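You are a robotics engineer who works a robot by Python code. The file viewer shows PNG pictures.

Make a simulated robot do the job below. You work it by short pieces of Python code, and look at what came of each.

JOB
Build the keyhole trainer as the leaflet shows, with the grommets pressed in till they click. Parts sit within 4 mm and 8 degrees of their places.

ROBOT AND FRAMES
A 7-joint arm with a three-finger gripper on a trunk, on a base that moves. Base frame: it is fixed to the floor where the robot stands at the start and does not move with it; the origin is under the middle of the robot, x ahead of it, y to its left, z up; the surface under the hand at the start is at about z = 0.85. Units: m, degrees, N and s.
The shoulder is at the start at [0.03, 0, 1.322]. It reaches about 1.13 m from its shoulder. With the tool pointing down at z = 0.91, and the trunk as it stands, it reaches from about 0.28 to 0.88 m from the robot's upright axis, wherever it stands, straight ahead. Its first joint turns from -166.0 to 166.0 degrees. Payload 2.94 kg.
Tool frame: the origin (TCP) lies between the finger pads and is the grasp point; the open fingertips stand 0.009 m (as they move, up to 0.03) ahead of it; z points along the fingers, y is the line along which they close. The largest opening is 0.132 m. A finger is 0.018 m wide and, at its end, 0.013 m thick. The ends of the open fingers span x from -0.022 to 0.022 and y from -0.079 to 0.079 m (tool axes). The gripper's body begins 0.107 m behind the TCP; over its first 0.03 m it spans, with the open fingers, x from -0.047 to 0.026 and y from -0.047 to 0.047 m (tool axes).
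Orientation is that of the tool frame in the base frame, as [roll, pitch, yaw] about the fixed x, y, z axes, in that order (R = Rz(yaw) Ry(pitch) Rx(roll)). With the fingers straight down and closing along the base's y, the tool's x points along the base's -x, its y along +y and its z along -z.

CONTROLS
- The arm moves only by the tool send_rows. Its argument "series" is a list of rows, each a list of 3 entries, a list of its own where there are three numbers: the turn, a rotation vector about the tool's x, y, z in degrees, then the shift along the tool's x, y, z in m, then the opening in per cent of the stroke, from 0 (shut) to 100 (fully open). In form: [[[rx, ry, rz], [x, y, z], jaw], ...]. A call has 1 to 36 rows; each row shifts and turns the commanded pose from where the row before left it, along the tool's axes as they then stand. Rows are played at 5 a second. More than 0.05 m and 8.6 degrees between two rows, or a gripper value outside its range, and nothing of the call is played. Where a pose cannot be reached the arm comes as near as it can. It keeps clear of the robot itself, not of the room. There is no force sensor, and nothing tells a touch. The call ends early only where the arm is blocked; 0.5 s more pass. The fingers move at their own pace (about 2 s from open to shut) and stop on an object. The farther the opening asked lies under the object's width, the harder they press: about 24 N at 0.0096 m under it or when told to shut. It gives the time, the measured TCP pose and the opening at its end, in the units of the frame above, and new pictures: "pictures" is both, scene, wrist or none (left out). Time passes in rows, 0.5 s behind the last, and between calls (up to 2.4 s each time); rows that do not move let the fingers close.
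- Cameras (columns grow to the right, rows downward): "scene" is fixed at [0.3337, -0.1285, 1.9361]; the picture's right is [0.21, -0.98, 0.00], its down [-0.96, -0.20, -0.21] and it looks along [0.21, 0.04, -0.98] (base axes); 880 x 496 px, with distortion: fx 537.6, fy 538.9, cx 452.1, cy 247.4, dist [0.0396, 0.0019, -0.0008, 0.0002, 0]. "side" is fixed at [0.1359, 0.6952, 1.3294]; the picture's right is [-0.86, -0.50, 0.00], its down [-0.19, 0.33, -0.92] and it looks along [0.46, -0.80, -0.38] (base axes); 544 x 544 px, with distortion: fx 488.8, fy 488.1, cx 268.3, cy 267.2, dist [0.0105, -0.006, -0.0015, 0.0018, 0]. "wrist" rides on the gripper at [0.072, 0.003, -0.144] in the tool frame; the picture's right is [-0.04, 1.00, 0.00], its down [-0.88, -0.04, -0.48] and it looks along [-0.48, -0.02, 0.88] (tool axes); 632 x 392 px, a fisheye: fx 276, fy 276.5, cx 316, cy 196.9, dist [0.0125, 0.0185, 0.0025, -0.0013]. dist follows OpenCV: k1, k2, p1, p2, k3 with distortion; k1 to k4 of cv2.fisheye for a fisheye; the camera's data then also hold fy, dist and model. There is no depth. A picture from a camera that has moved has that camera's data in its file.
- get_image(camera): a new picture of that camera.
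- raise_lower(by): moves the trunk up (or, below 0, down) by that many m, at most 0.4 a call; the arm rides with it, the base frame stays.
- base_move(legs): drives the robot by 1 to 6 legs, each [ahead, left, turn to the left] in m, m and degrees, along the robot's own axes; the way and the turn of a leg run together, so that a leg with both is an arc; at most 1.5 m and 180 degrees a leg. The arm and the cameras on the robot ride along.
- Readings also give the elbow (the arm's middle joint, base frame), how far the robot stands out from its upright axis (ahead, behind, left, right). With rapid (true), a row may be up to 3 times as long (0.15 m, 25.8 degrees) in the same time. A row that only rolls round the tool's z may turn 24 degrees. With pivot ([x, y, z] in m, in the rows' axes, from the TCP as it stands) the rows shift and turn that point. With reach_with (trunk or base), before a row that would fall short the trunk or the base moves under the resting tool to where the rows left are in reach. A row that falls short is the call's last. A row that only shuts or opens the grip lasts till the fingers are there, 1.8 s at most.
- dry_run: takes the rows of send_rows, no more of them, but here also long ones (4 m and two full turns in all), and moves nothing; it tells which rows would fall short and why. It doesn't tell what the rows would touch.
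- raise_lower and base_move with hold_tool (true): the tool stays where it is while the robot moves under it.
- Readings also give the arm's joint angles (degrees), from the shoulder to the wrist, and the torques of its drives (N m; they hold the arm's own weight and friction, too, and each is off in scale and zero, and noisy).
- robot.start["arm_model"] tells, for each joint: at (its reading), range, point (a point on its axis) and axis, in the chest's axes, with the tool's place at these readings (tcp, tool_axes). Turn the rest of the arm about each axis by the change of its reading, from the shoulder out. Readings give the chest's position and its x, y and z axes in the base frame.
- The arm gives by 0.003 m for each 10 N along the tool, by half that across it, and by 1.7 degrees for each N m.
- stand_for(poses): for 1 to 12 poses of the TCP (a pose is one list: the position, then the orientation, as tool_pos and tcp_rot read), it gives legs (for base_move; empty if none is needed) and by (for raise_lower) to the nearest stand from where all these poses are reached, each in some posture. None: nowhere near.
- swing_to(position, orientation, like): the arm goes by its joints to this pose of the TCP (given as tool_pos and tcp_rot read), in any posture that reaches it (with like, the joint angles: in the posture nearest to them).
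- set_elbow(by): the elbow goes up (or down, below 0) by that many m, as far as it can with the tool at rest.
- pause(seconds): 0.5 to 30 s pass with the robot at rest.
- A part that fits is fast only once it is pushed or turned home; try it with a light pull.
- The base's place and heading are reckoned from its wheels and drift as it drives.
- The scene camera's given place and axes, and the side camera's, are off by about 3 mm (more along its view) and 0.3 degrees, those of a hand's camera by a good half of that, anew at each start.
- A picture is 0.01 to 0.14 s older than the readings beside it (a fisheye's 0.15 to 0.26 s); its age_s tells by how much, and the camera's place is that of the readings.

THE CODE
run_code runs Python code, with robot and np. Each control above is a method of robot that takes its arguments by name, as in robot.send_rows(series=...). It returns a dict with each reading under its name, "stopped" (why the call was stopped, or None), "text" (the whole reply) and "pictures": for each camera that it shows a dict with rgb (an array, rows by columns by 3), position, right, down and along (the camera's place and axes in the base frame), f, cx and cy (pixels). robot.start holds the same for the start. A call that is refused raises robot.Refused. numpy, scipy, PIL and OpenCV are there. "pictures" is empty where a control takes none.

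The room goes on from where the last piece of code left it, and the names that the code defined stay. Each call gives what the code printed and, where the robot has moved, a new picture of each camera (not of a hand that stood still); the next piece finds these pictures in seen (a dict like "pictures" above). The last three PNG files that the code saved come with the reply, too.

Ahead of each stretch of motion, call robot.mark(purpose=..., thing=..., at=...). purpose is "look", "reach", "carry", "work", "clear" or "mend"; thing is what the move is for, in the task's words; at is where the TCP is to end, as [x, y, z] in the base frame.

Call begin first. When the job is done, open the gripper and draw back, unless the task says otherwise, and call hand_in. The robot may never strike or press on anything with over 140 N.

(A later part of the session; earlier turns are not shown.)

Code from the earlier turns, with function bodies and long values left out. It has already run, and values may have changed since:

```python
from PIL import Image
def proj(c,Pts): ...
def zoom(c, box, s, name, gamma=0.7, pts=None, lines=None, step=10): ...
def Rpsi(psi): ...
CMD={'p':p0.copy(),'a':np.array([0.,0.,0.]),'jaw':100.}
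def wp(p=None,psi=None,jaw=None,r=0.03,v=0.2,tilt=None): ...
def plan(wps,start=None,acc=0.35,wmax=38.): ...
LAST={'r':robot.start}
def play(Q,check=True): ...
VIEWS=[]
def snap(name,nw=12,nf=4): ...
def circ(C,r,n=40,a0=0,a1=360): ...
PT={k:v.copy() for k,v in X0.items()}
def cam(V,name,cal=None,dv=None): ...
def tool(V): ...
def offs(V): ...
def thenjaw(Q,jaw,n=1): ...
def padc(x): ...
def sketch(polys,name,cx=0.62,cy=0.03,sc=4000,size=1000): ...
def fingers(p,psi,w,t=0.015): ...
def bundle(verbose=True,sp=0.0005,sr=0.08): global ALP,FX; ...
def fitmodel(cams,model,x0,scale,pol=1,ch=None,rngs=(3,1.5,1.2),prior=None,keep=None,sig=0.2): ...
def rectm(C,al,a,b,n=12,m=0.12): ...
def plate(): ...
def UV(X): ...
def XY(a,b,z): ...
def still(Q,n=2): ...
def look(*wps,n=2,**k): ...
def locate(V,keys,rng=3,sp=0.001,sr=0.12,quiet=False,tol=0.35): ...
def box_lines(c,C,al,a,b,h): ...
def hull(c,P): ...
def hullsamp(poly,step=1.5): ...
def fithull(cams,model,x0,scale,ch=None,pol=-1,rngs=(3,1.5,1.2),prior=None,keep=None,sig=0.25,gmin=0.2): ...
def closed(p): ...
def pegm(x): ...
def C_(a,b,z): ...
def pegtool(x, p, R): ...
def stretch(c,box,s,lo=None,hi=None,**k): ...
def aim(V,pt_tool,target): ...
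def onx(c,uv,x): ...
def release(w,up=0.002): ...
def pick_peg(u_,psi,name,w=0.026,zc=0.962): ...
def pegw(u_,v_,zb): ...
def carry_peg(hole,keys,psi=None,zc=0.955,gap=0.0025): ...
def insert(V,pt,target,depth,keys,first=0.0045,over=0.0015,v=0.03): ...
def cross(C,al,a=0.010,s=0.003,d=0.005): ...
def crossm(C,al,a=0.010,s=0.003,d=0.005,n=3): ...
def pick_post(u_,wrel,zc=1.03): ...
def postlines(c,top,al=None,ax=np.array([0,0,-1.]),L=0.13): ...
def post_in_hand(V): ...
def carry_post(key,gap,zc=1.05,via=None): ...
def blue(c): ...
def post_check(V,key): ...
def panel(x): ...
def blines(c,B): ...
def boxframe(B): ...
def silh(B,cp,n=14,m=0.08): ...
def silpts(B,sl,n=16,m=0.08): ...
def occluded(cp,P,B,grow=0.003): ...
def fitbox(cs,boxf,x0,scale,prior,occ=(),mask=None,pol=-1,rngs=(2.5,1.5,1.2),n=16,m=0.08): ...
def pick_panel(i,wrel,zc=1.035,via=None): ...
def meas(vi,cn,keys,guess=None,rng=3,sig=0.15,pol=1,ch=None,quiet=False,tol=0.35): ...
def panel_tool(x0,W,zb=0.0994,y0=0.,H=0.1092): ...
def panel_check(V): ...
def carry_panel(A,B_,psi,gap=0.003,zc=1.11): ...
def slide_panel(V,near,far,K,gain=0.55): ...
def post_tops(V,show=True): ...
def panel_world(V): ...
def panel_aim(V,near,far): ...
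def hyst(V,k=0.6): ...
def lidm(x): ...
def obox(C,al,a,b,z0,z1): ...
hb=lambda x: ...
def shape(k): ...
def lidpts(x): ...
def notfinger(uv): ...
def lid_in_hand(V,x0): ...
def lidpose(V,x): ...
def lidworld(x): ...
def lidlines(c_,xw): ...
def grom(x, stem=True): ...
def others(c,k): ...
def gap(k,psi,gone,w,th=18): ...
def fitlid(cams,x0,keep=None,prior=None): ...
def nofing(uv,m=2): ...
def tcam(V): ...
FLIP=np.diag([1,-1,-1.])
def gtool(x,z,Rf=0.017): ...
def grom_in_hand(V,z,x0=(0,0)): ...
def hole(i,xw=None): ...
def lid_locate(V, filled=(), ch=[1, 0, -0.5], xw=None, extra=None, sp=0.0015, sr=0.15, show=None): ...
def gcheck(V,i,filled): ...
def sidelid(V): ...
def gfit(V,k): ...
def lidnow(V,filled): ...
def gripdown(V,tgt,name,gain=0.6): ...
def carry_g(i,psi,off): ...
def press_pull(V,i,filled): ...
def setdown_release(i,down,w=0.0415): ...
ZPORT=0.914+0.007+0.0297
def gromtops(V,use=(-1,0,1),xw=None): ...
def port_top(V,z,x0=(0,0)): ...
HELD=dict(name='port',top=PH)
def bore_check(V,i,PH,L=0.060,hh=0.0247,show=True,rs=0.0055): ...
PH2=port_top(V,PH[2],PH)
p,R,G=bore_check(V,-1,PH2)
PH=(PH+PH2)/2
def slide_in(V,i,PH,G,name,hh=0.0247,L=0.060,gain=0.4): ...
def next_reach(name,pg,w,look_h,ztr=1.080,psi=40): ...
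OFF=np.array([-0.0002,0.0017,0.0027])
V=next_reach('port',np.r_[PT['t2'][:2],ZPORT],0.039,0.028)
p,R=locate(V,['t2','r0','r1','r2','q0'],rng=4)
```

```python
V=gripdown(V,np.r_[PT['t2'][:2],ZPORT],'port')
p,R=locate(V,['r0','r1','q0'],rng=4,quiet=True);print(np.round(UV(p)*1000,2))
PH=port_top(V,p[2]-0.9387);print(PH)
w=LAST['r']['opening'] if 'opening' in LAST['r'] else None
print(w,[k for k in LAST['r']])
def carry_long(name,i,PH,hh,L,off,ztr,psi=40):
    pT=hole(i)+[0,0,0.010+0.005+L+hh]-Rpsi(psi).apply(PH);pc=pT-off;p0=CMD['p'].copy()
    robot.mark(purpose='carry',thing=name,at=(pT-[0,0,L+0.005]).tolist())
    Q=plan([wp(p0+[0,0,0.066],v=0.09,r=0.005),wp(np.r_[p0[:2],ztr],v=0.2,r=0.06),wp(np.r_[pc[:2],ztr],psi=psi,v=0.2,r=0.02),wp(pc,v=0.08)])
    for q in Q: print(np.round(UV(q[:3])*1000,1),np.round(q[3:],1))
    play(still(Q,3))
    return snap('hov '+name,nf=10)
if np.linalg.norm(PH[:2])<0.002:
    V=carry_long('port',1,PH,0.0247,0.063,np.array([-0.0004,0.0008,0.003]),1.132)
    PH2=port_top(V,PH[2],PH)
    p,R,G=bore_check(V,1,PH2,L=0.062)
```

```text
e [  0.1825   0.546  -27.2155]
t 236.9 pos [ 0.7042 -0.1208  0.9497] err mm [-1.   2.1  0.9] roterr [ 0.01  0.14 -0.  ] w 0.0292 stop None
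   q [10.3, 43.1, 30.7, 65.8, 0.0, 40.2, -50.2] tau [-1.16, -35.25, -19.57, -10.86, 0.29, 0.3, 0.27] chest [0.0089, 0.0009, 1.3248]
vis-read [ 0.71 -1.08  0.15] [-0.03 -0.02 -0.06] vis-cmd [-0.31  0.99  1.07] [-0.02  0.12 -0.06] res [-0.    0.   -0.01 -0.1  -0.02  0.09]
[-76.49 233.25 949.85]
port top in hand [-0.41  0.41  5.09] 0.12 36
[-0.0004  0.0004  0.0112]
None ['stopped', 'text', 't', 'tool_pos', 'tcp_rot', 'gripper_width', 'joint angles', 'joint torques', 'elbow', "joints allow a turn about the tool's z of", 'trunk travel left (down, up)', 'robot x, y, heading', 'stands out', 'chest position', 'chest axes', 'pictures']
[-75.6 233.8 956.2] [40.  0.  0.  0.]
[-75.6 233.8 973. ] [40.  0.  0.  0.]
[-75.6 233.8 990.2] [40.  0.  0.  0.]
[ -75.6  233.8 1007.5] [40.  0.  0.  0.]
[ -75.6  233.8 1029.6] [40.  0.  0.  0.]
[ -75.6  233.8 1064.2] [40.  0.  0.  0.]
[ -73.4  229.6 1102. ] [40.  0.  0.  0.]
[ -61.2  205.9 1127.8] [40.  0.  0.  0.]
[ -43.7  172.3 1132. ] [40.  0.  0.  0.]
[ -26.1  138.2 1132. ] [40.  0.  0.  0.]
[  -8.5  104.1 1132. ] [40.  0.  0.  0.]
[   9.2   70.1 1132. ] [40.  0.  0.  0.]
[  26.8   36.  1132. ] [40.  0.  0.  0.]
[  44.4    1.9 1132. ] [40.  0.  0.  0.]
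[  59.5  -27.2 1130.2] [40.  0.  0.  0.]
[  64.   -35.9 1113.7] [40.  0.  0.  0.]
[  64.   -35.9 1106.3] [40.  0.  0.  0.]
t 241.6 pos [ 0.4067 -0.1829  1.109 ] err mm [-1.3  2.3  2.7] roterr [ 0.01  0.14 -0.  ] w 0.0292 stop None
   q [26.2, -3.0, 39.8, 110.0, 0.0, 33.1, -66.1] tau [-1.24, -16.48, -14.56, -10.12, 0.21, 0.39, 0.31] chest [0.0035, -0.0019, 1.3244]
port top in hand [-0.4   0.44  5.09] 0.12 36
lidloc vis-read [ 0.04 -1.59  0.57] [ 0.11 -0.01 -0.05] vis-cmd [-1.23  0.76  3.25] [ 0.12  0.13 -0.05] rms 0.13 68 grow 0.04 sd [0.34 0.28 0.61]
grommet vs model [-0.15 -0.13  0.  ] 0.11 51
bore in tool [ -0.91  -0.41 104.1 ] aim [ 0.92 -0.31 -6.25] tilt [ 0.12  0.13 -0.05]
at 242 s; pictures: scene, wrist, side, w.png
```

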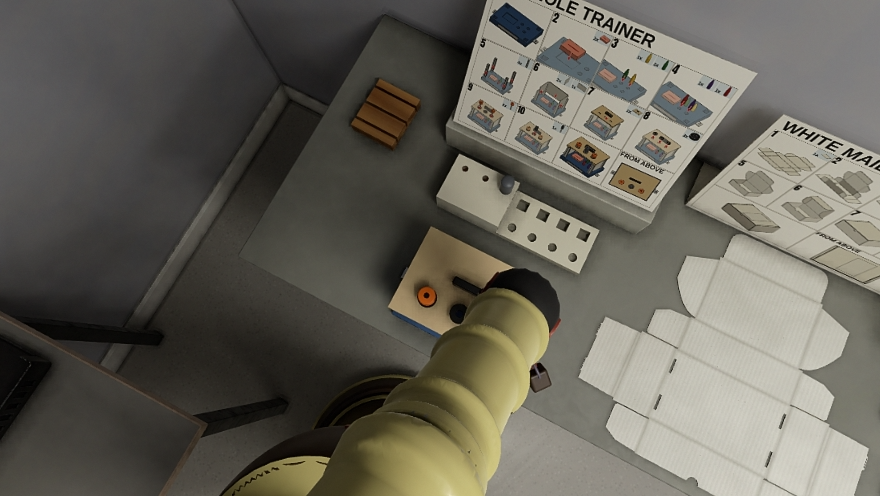

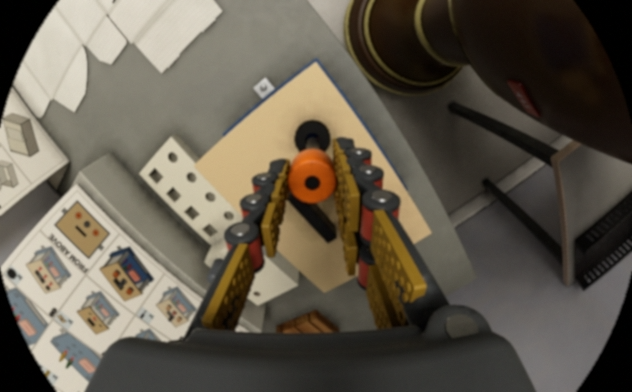

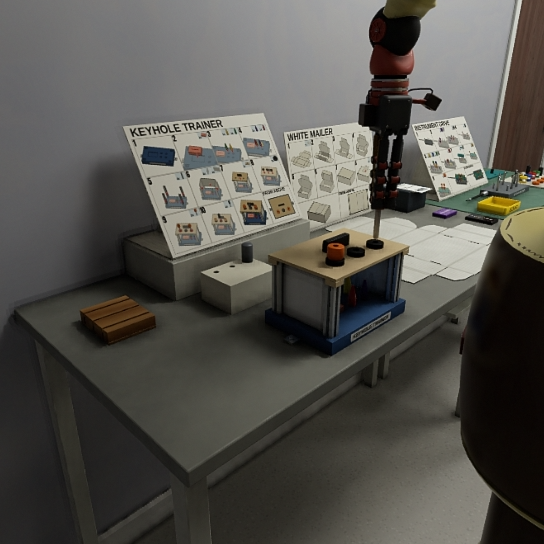

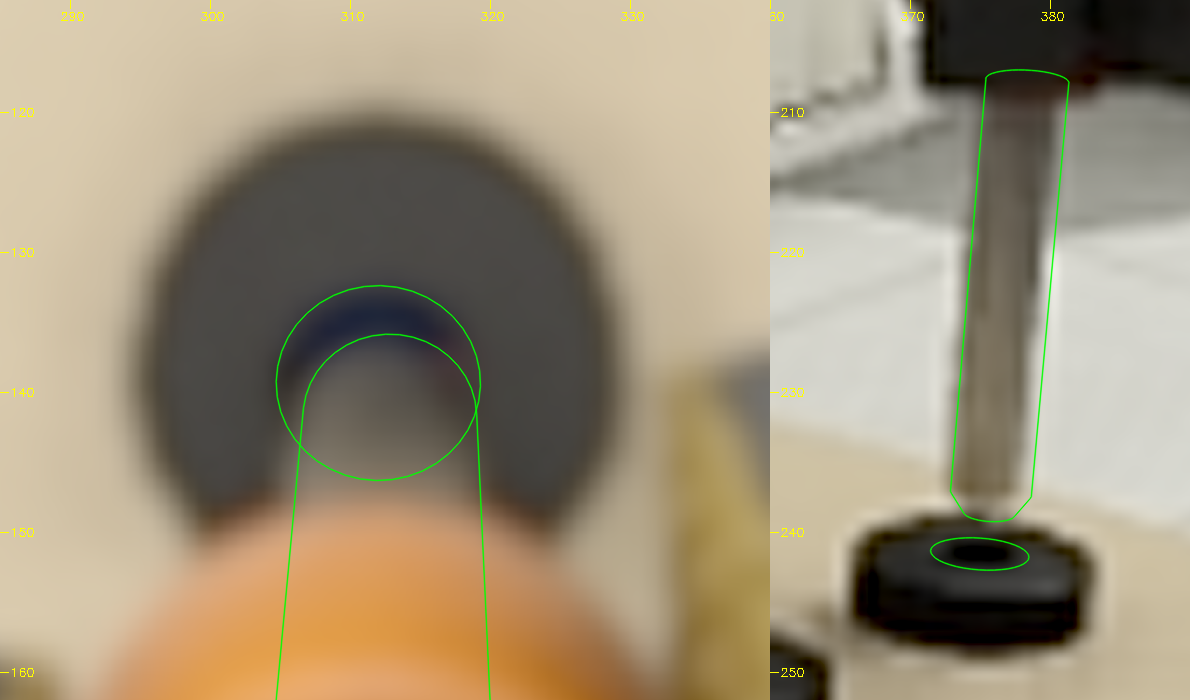

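```python
PH=(PH+PH2)/2
V,ok=slide_in(V,1,PH,G,'port',L=0.061,gain=0.4)
zoom(V['side'],(315,200,415,300),9,'d.png',gamma=0.6)
# the scope, from earlier pictures
def scopem(x):
    C=np.array(x[:3]);r=x[3];hd=x[4]
    L=[circ(np.r_[C[:2],0.914],r,40)]
    for t in np.linspace(0,0.98,8): L.append(circ(C-[0,0,hd*(1-np.sin(t*np.pi/2))],r*np.cos(t*np.pi/2),40))
    return np.vstack(L)
vs=[i for i,v in enumerate(VIEWS) if v['name'] in('over g2','over t1','over port','hov port','hov t1','over g1')];print(vs)
cams=[cam(VIEWS[i],'wrist') for i in vs if VIEWS[i]['name'] not in('hov port',)]+[cam(V,'scene'),cam(V,'side')]
xs,inf=fithull(cams,scopem,np.r_[PT['scope'],0.012,0.005],[.001]*5,pol=1,keep=lambda uv,j:nofing(uv) if cams[j]['model']=='fisheye' else np.ones(len(uv),bool))
print(np.round(UV(xs[:3])*1000,2),xs[3:]*1000,inf['rms'],inf['n'])
tiles=[]
for c_ in cams:
    uv=proj(c_,xs[:3]-[0,0,0.02])[0];x0,y0=int(uv[0])-35,int(uv[1])-35
    tiles.append(zoom(c_,(x0,y0,x0+70,y0+70),5,None,gamma=0.6,step=20,lines=[closed(hull(c_,scopem(xs))[0])]))
while len(tiles)<8: tiles.append(tiles[-1]*0)
Image.fromarray(np.vstack([np.hstack(tiles[:4]),np.hstack(tiles[4:8])])).save('g.png')
```

```text
t 242.7 pos [ 0.4072 -0.1832  1.0949] err mm [-1.1  2.2  1.8] roterr [-0.06  0.08  0.  ] w 0.0292 stop None
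   q [26.0, -1.9, 40.8, 109.7, -0.1, 31.3, -65.8] tau [-1.25, -17.74, -14.58, -8.54, 0.43, 0.47, 0.31] chest [0.0038, -0.0021, 1.3244]
port top in hand [-0.41  0.46  5.08] 0.12 36
lidloc vis-read [-0.36 -0.86  1.04] [ 0.09  0.02 -0.05] vis-cmd [-1.48  1.31  2.86] [ 0.03  0.1  -0.05] rms 0.13 69 grow 0.04 sd [0.3  0.24 0.59]
aim [ 0.75 -0.58  6.39]
t 244.6 pos [ 0.4087 -0.1845  1.0413] err mm [0.1 1.1 4.3] roterr [-0.06  0.08  0.  ] w 0.0292 stop None
   q [26.1, 3.3, 44.3, 107.5, 0.0, 24.9, -66.0] tau [-1.39, -15.7, -13.19, -7.7, 0.16, 0.13, 0.34] chest [0.0032, -0.0018, 1.3245]
port top in hand [-0.43  0.46  5.09] 0.11 36
lidloc vis-read [-1.2  -0.21  0.05] [ 0.17 -0.01 -0.08] vis-cmd [-1.14  0.93  4.39] [ 0.1   0.06 -0.08] rms 0.14 69 grow 0.04 sd [0.19 0.14 0.43]
head bottom to grommet top [-0.04  0.06 -0.03]
[61, 67, 80, 82, 85, 87]
[-31.99 233.28 958.6 ] [12.953   6.2122] 0.33320922262375496 349
at 245 s; pictures: scene, wrist, side, d.png, g.png
```

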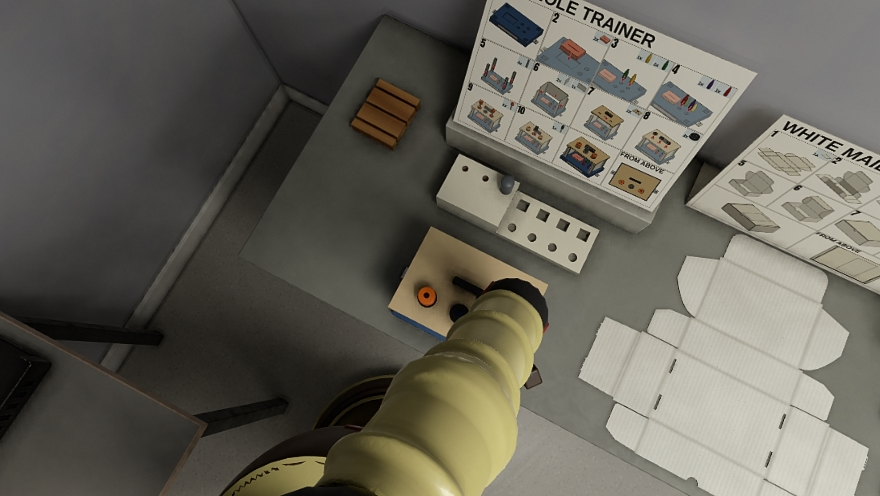

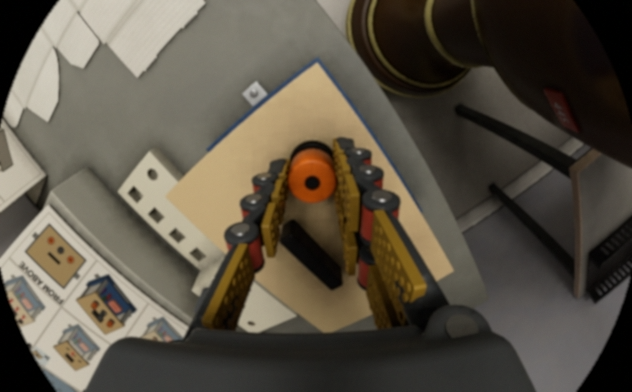

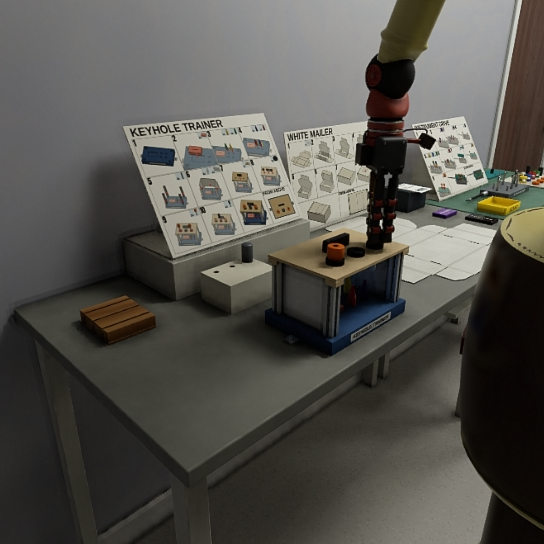

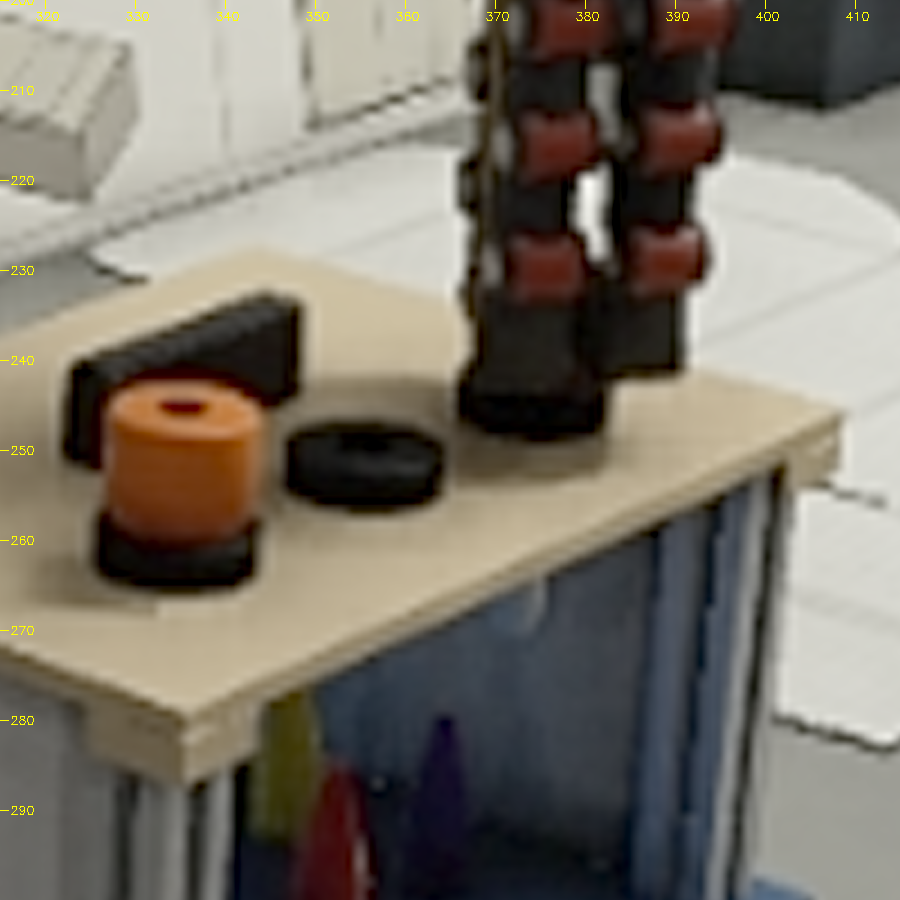

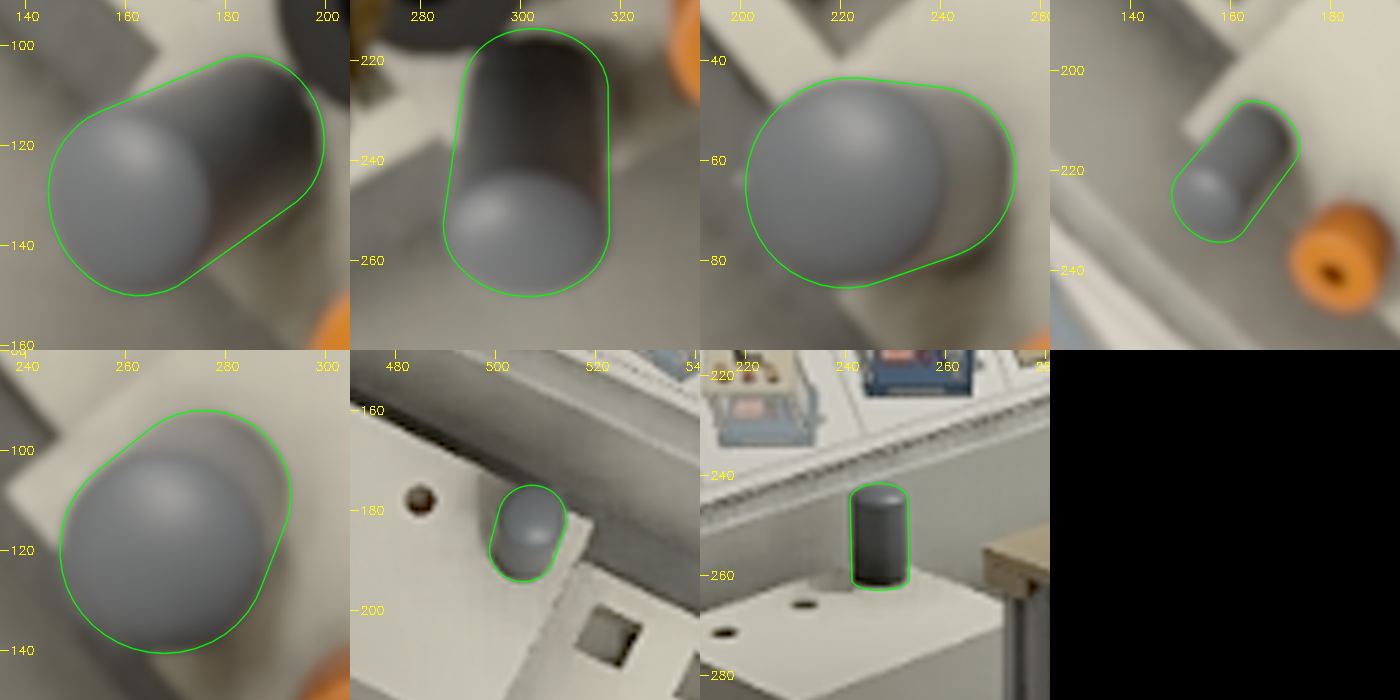

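```python
PT['scope']=xs[:3].copy()
ZS=0.914+0.017+0.0297
OFF=np.array([-0.0003,0.0012,0.0018])
V=next_reach('scope',np.r_[xs[:2],ZS],0.037,0.034)
p,R=locate(V,['r0','r1','r2','q0','q1'],rng=4)
cw=cam(V,'wrist')
x,inf=fithull([cw],lambda x:scopem(np.r_[x,xs[2:]]),xs[:2],[.001]*2,pol=1)
print(np.round(UV(np.r_[x,xs[2]])*1000,2),inf['rms'],inf['n'],'in tool',np.round(R.inv().apply(np.r_[x,xs[2]]-p)*1000,2))
zoom(cam(V,'side'),(260,210,420,320),7,'d.png',gamma=0.6)
```

```text
t 245.5 pos [ 0.4083 -0.1829  1.0418] err mm [-0.3  2.7  3.3] roterr [ 0.01  0.14 -0.  ] w 0.037 stop None
   q [26.1, 3.2, 44.4, 107.5, 0.0, 24.8, -65.9] tau [-0.67, -19.08, -15.04, -7.89, 0.4, 0.29, 0.24] chest [0.0054, -0.0006, 1.3225]
[  64.2  -35.2 1046.4] [40.  0.  0. 28.]
[  64.2  -35.2 1067.3] [40.  0.  0. 28.]
[  56.8  -14.  1079.4] [40.  0.  0. 28.]
[  43.6   23.2 1078.3] [40.  0.  0. 28.]
[  30.3   60.7 1077.1] [40.  0.  0. 28.]
[  17.1   98.2 1076. ] [40.  0.  0. 28.]
[   3.8  135.7 1074.9] [40.  0.  0. 28.]
[  -9.5  173.2 1073.8] [40.  0.  0. 28.]
[ -22.1  209.  1069. ] [40.  0.  0. 28.]
[ -29.5  229.8 1047.3] [40.  0.  0. 28.]
[ -30.9  233.9 1021.8] [40.  0.  0. 28.]
[ -30.9  233.9 1000.8] [40.  0.  0. 28.]
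[-30.9 233.9 992.9] [40.  0.  0. 28.]
t 248.8 pos [ 0.6922 -0.1643  0.9953] err mm [-1.1  1.7  2.4] roterr [ 0.01  0.14 -0.  ] w 0.037 stop None
   q [14.0, 38.6, 30.4, 67.7, 0.0, 43.0, -54.0] tau [-2.09, -33.85, -19.73, -11.51, 0.17, 0.43, 0.32] chest [0.008, -0.0004, 1.3234]
90 wrist r0 [284.67  96.05] d [ 0.7  -0.32] grow 0.52 rms 0.08 n 1.00 
90 wrist r1 [255.23  60.34] d [ 0.63 -0.32] grow 0.52 rms 0.07 n 1.00 
90 wrist r2 [225.96  25.92] d [ 0.47 -0.24] grow 0.50 rms 0.06 n 1.00 
90 wrist q0 [328.51  63.27] d [ 0.87 -0.5 ] grow 0.38 rms 0.12 n 1.00 
90 wrist q1 [299.07  25.64] d [ 0.75 -0.44] grow 0.34 rms 0.09 n 1.00 
vis-read [ 0.75 -0.43 -0.39] [-0.   -0.02 -0.1 ] vis-cmd [-0.39  1.23  2.01] [ 0.01  0.12 -0.1 ] res [ 0.05  0.02  0.01 -0.01  0.05 -0.12 -0.08  0.1  -0.06  0.  ]
[-32.16 233.26 958.6 ] 0.26095166415661625 75 in tool [-0.22 -0.02 36.3 ]
at 249 s; pictures: scene, wrist, side, d.png
```

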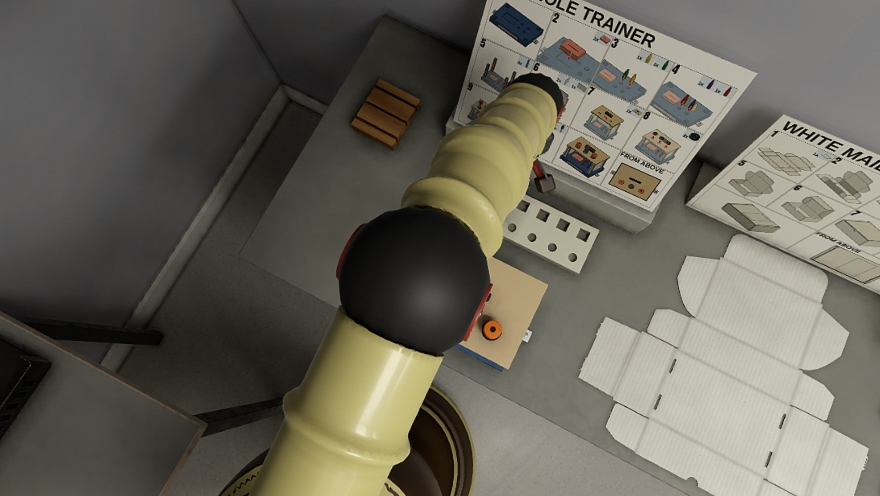

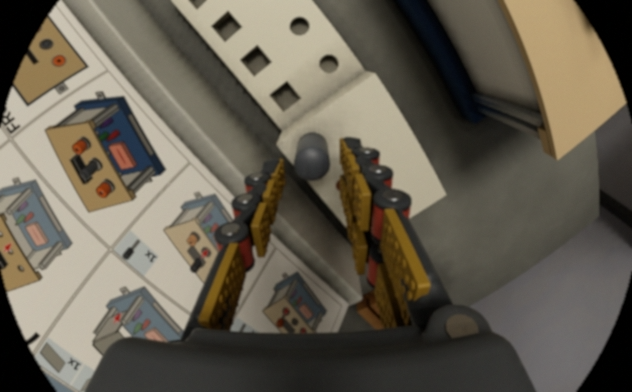

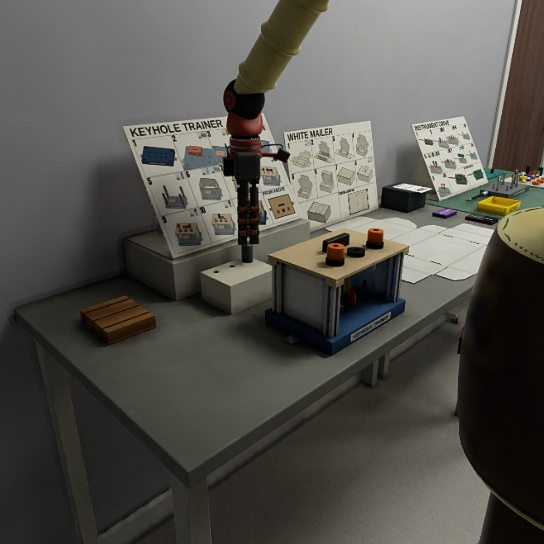

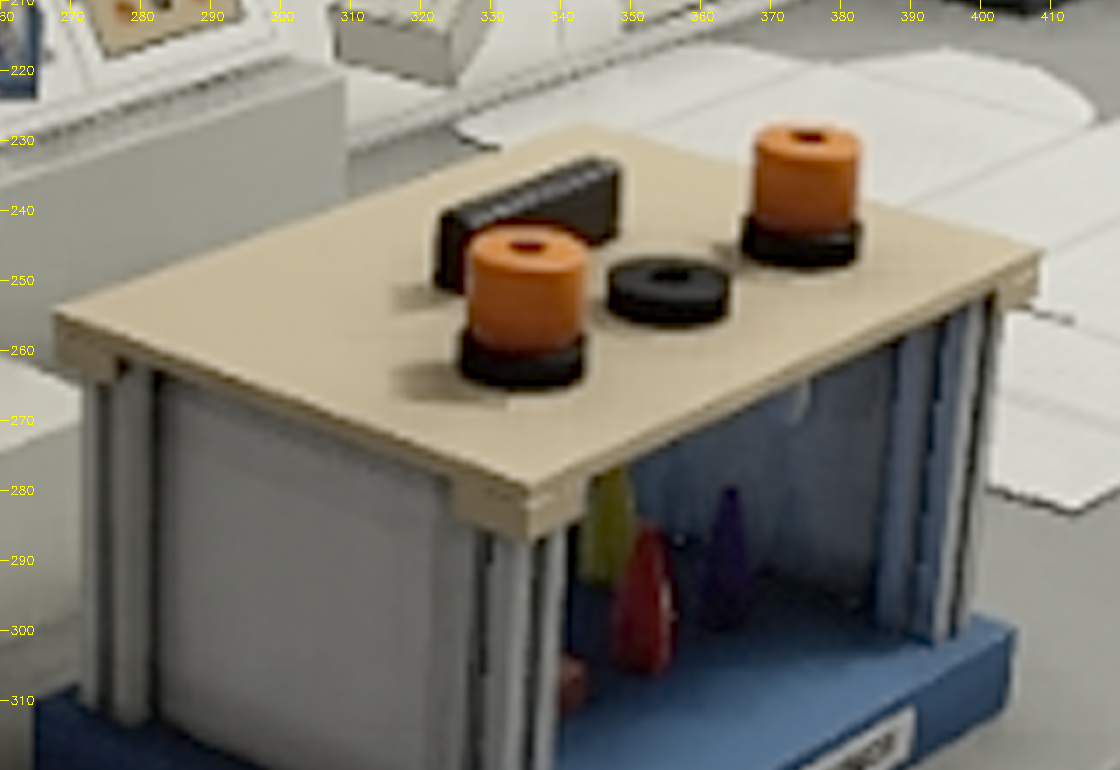

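```python
V=gripdown(V,np.r_[xs[:2],ZS],'scope')
p,R=locate(V,['r1','r2','q0','q1'],rng=4,quiet=True);print(np.round(UV(p)*1000,2))
zt=p[2]-xs[2];hhS=xs[2]-0.914
def scope_tool(x,z):
    M=scopem(np.r_[0,0,xs[2:]]);M[:,2]-=xs[2];return M@FLIP+[x[0],x[1],z]
def scope_in_hand(V,z,x0=(0,0)):
    tc=tcam(V);x,inf=fithull([tc],lambda x:scope_tool(x,z),np.array(x0[:2],float),[.001]*2,pol=1,keep=lambda uv,j:nofing(uv,2)&(abs(uv[:,0]-311)<15),prior=np.array([0.001,0.001]))
    print('scope in hand',np.round(x*1000,2),round(inf['rms'],2),inf['n']);return np.r_[x,z]
SH=scope_in_hand(V,zt);print(SH,LAST['r']['gripper_width'])
HELD=dict(name='scope',top=SH)
if np.linalg.norm(SH[:2])<0.002 and 0.022<LAST['r']['gripper_width']<0.028:
    V=carry_long('scope',0,SH,hhS,0.063,np.array([-0.001,0.0012,0.0032]),1.143)
    SH2=scope_in_hand(V,SH[2],SH)
    p,R,G=bore_check(V,0,SH2,L=0.061,hh=hhS)
    zoom(V['side'],(315,175,395,275),10,'d.png',gamma=0.6)
```

```text
e [  0.0888  -0.0302 -34.2052]
t 251.2 pos [ 0.6922 -0.1651  0.9613] err mm [-1.2  0.9  2.6] roterr [ 0.02  0.28 -0.  ] w 0.0252 stop None
   q [14.0, 41.9, 31.0, 66.1, 0.1, 41.1, -53.9] tau [-1.1, -35.03, -20.0, -10.95, 0.19, 0.48, 0.24] chest [0.0083, -0.0004, 1.3234]
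vis-read [ 1.53  0.49 -0.85] [ 0.03 -0.03 -0.11] vis-cmd [0.34 1.37 1.76] [ 0.06  0.25 -0.11] res [ 0.07  0.02  0.05 -0.07 -0.09  0.15 -0.04 -0.07]
[-32.32 233.91 960.45]
scope in hand [0.46 0.3 ] 0.27 35
[0.0005 0.0003 0.0018] 0.0252
[-30.9 233.9 966.3] [40.  0.  0.  0.]
[-30.9 233.9 983.3] [40.  0.  0.  0.]
[ -30.9  233.9 1000.7] [40.  0.  0.  0.]
[ -30.9  233.9 1018.2] [40.  0.  0.  0.]
[ -30.9  233.9 1041.2] [40.  0.  0.  0.]
[ -30.9  233.9 1076.7] [40.  0.  0.  0.]
[ -30.2  228.3 1114.7] [40.  0.  0.  0.]
[ -26.9  200.3 1139.5] [40.  0.  0.  0.]
[ -22.3  162.1 1143. ] [40.  0.  0.  0.]
[ -17.6  123.6 1143. ] [40.  0.  0.  0.]
[ -13.   85. 1143.] [40.  0.  0.  0.]
[  -8.3   46.5 1143. ] [40.  0.  0.  0.]
[  -3.7    8.  1143. ] [40.  0.  0.  0.]
[   0.3  -25.3 1141.2] [40.  0.  0.  0.]
[   1.5  -35.  1124.3] [40.  0.  0.  0.]
[   1.5  -35.  1116.7] [40.  0.  0.  0.]
t 255.5 pos [ 0.4277 -0.1246  1.1188] err mm [2.1 0.6 2.1] roterr [ 0.02  0.28 -0.  ] w 0.0252 stop None
   q [17.5, -4.7, 39.7, 110.5, 0.0, 34.5, -57.4] tau [-0.54, -16.97, -15.45, -9.85, 0.37, 0.54, 0.2] chest [0.0049, 0.0003, 1.3233]
scope in hand [0.17 0.37] 0.11 27
lidloc vis-read [-2.89  0.27  0.76] [ 0.27  0.07 -0.09] vis-cmd [-0.77  0.9   2.84] [ 0.3   0.35 -0.09] rms 0.15 73 grow 0.05 sd [0.42 0.42 0.55]
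grommet vs model [-0.17 -0.06  0.  ] 0.12 56
bore in tool [  0.46  -0.16 114.1 ] aim [ 0.08 -0.56 -6.65] tilt [ 0.3   0.35 -0.09]
at 255 s; pictures: scene, wrist, side, w.png, d.png
```

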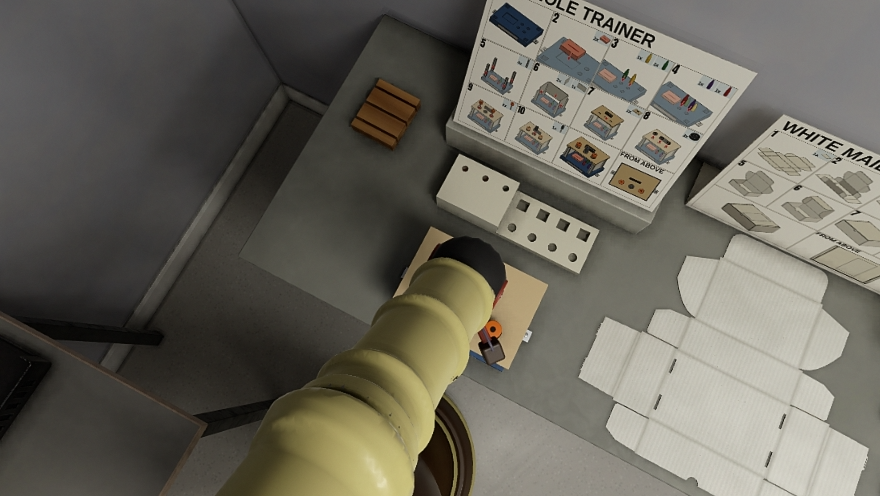

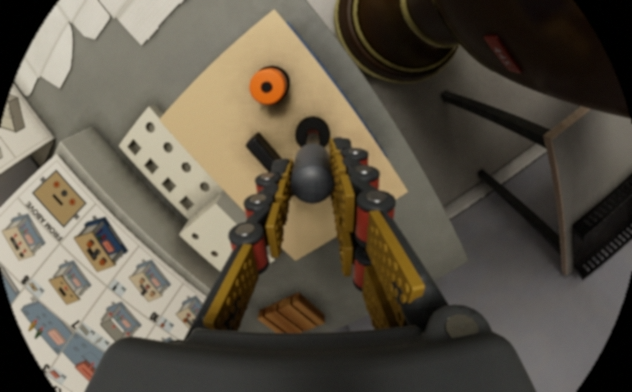

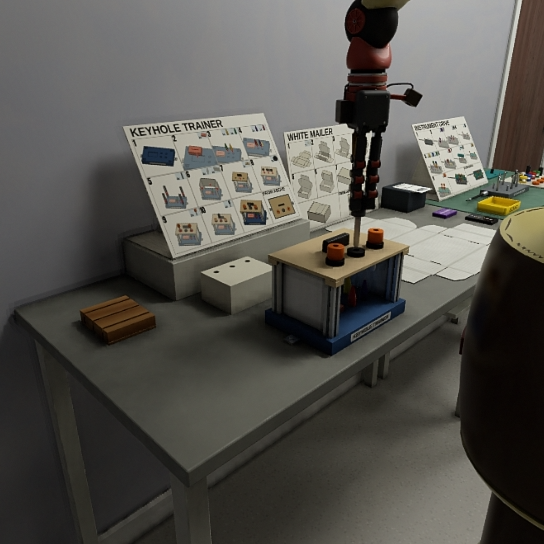

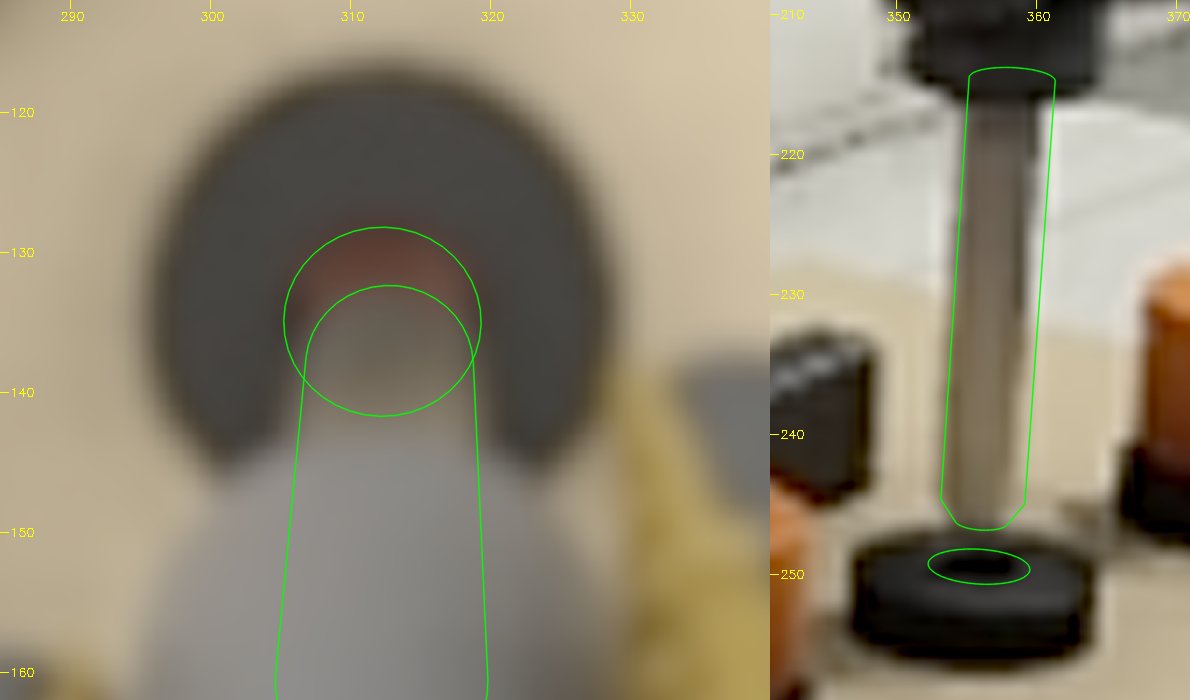

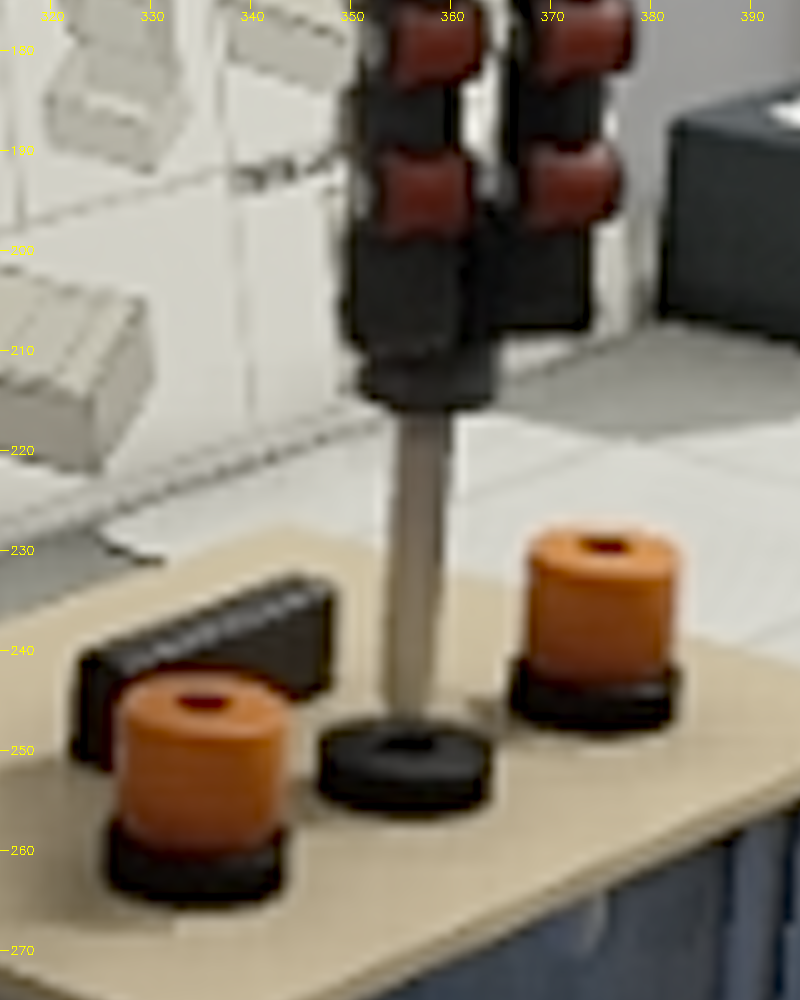

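```python
SH=SH2
V,ok=slide_in(V,0,SH,G,'scope',hh=hhS,L=0.061,gain=0.5)
scope_in_hand(V,SH[2],SH)
zoom(V['side'],(310,200,410,300),9,'d.png',gamma=0.6)
```

```text
t 256.5 pos [ 0.4245 -0.1236  1.1068] err mm [-1.1  1.9  2.7] roterr [ 0.02  0.28 -0.  ] w 0.0252 stop None
   q [17.5, -3.7, 40.6, 110.3, 0.0, 32.9, -57.3] tau [-1.42, -17.3, -14.64, -9.65, 0.33, 0.45, 0.23] chest [0.0047, 0.0004, 1.3233]
lidloc vis-read [-0.39 -0.58  0.26] [ 0.23  0.04 -0.09] vis-cmd [-1.5   1.33  2.99] [ 0.26  0.33 -0.09] rms 0.15 72 grow 0.08 sd [0.36 0.39 0.54]
aim [ 0.74 -0.63  5.85]
t 258.4 pos [ 0.4249 -0.1228  1.0515] err mm [-0.9  2.9  4.1] roterr [ 0.02  0.28 -0.  ] w 0.0252 stop None
   q [17.5, 1.3, 44.4, 108.3, -0.2, 26.1, -57.2] tau [-2.01, -15.95, -13.29, -7.59, 0.28, 0.23, 0.28] chest [0.0034, -0.0009, 1.3239]
lidloc vis-read [ 0.04 -1.69  0.88] [-0.02  0.05 -0.08] vis-cmd [-0.87  1.19  4.95] [ 0.    0.33 -0.08] rms 0.15 71 grow 0.06 sd [0.21 0.19 0.38]
head bottom to grommet top [-0.44  0.16 -0.46]
scope in hand [0.16 0.39] 0.09 22
at 258 s; pictures: scene, wrist, side, d.png
```

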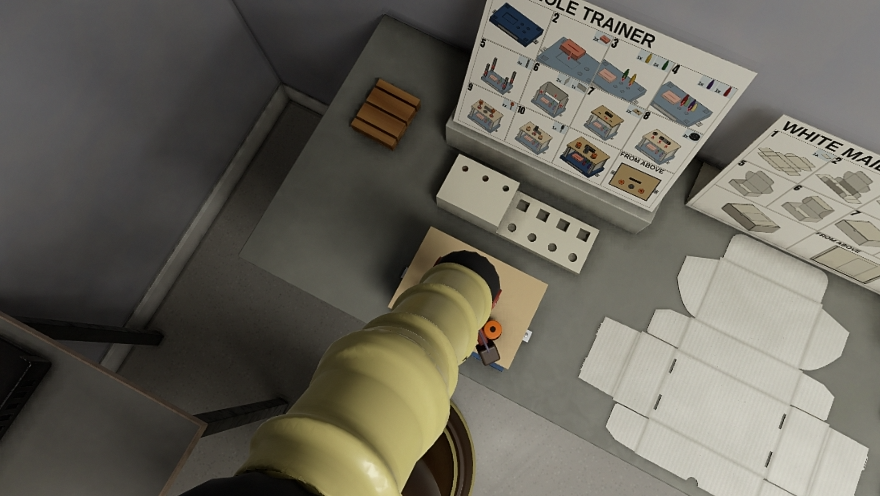

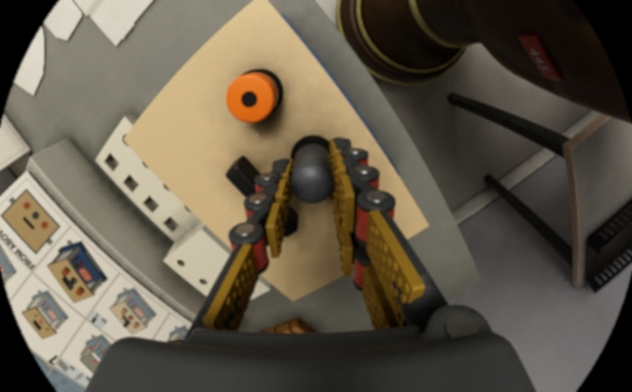

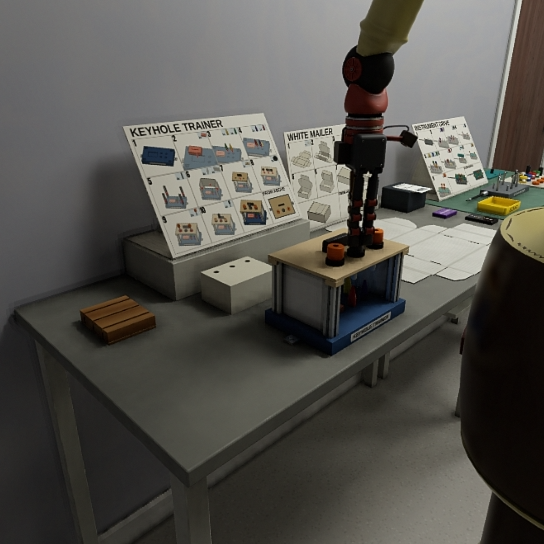

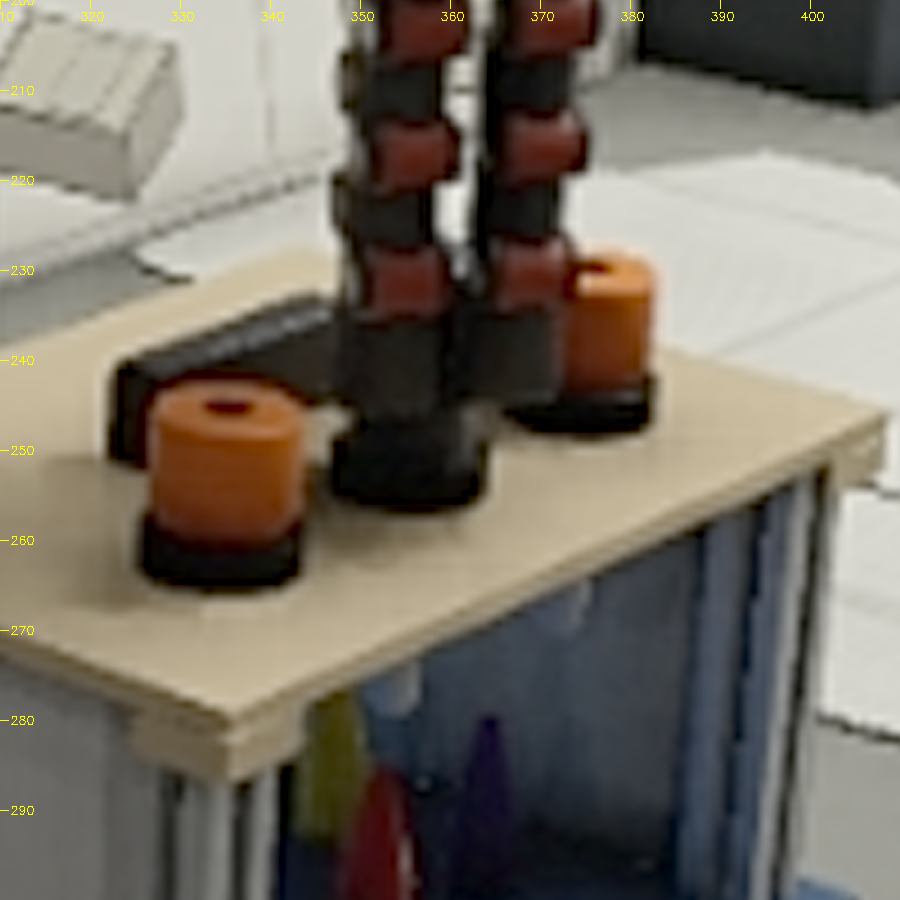

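```python
p0=CMD['p'].copy();pe=XY(-0.24,-0.02,1.17)
robot.mark(purpose='clear',thing='scope',at=pe.tolist())
play(release(0.038,up=0.0015))
p0=CMD['p'].copy()
Q=plan([wp(np.r_[p0[:2],1.092],v=0.12,r=0.005),wp(np.r_[p0[:2],1.15],jaw=45,v=0.2,r=0.05),wp(pe-OFF,jaw=100,v=0.2)])
for q in Q: print(np.round(UV(q[:3])*1000,1),np.round(q[3:],1))
play(still(Q,2))
V=snap('final',nf=16)
zoom(V['side'],(255,205,425,365),6,'d.png',gamma=0.6,step=20)
zoom(V['scene'],(375,130,625,385),4,'s.png',gamma=0.8,step=20)
```

```text
t 259.5 pos [ 0.425  -0.1229  1.051 ] err mm [-0.8  2.8  2.1] roterr [ 0.06 -0.08  0.  ] w 0.0378 stop None
   q [17.7, 1.1, 44.5, 108.6, 0.4, 25.5, -57.9] tau [-1.21, -18.48, -14.1, -8.0, 0.27, 0.25, 0.33] chest [0.0043, -0.0001, 1.3236]
[   1.9  -34.7 1056.1] [40.   0.   0.  28.8]
[   1.9  -34.7 1075.4] [40.   0.   0.  28.8]
[   1.9  -34.7 1099.5] [40.   0.   0.  30.9]
[   0.   -34.5 1133.9] [40.   0.   0.  40.9]
[ -29.8  -32.6 1152.4] [40.   0.   0.  52.2]
[ -67.4  -30.3 1155.2] [40.   0.   0.  60.8]
[-105.   -27.9 1158.1] [40.   0.   0.  69.4]
[-142.6  -25.5 1160.9] [40.  0.  0. 78.]
[-180.2  -23.1 1163.8] [40.   0.   0.  86.6]
[-212.2  -21.1 1166.2] [40.   0.   0.  93.9]
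[-231.8  -19.8 1167.7] [40.   0.   0.  98.4]
[-238.9  -19.4 1168.2] [ 40.   0.   0. 100.]
t 263.2 pos [0.5047 0.1028 1.171 ] err mm [-0.3  0.6  2.8] roterr [-0.15 -0.13  0.1 ] w 0.1321 stop None
   q [-12.2, 0.5, 34.1, 101.3, -0.2, 43.8, -27.8] tau [-0.81, -19.45, -16.69, -11.5, 0.37, 0.5, 0.23] chest [0.0054, 0.0034, 1.3231]
at 263 s; pictures: scene, wrist, side, d.png, s.png
```

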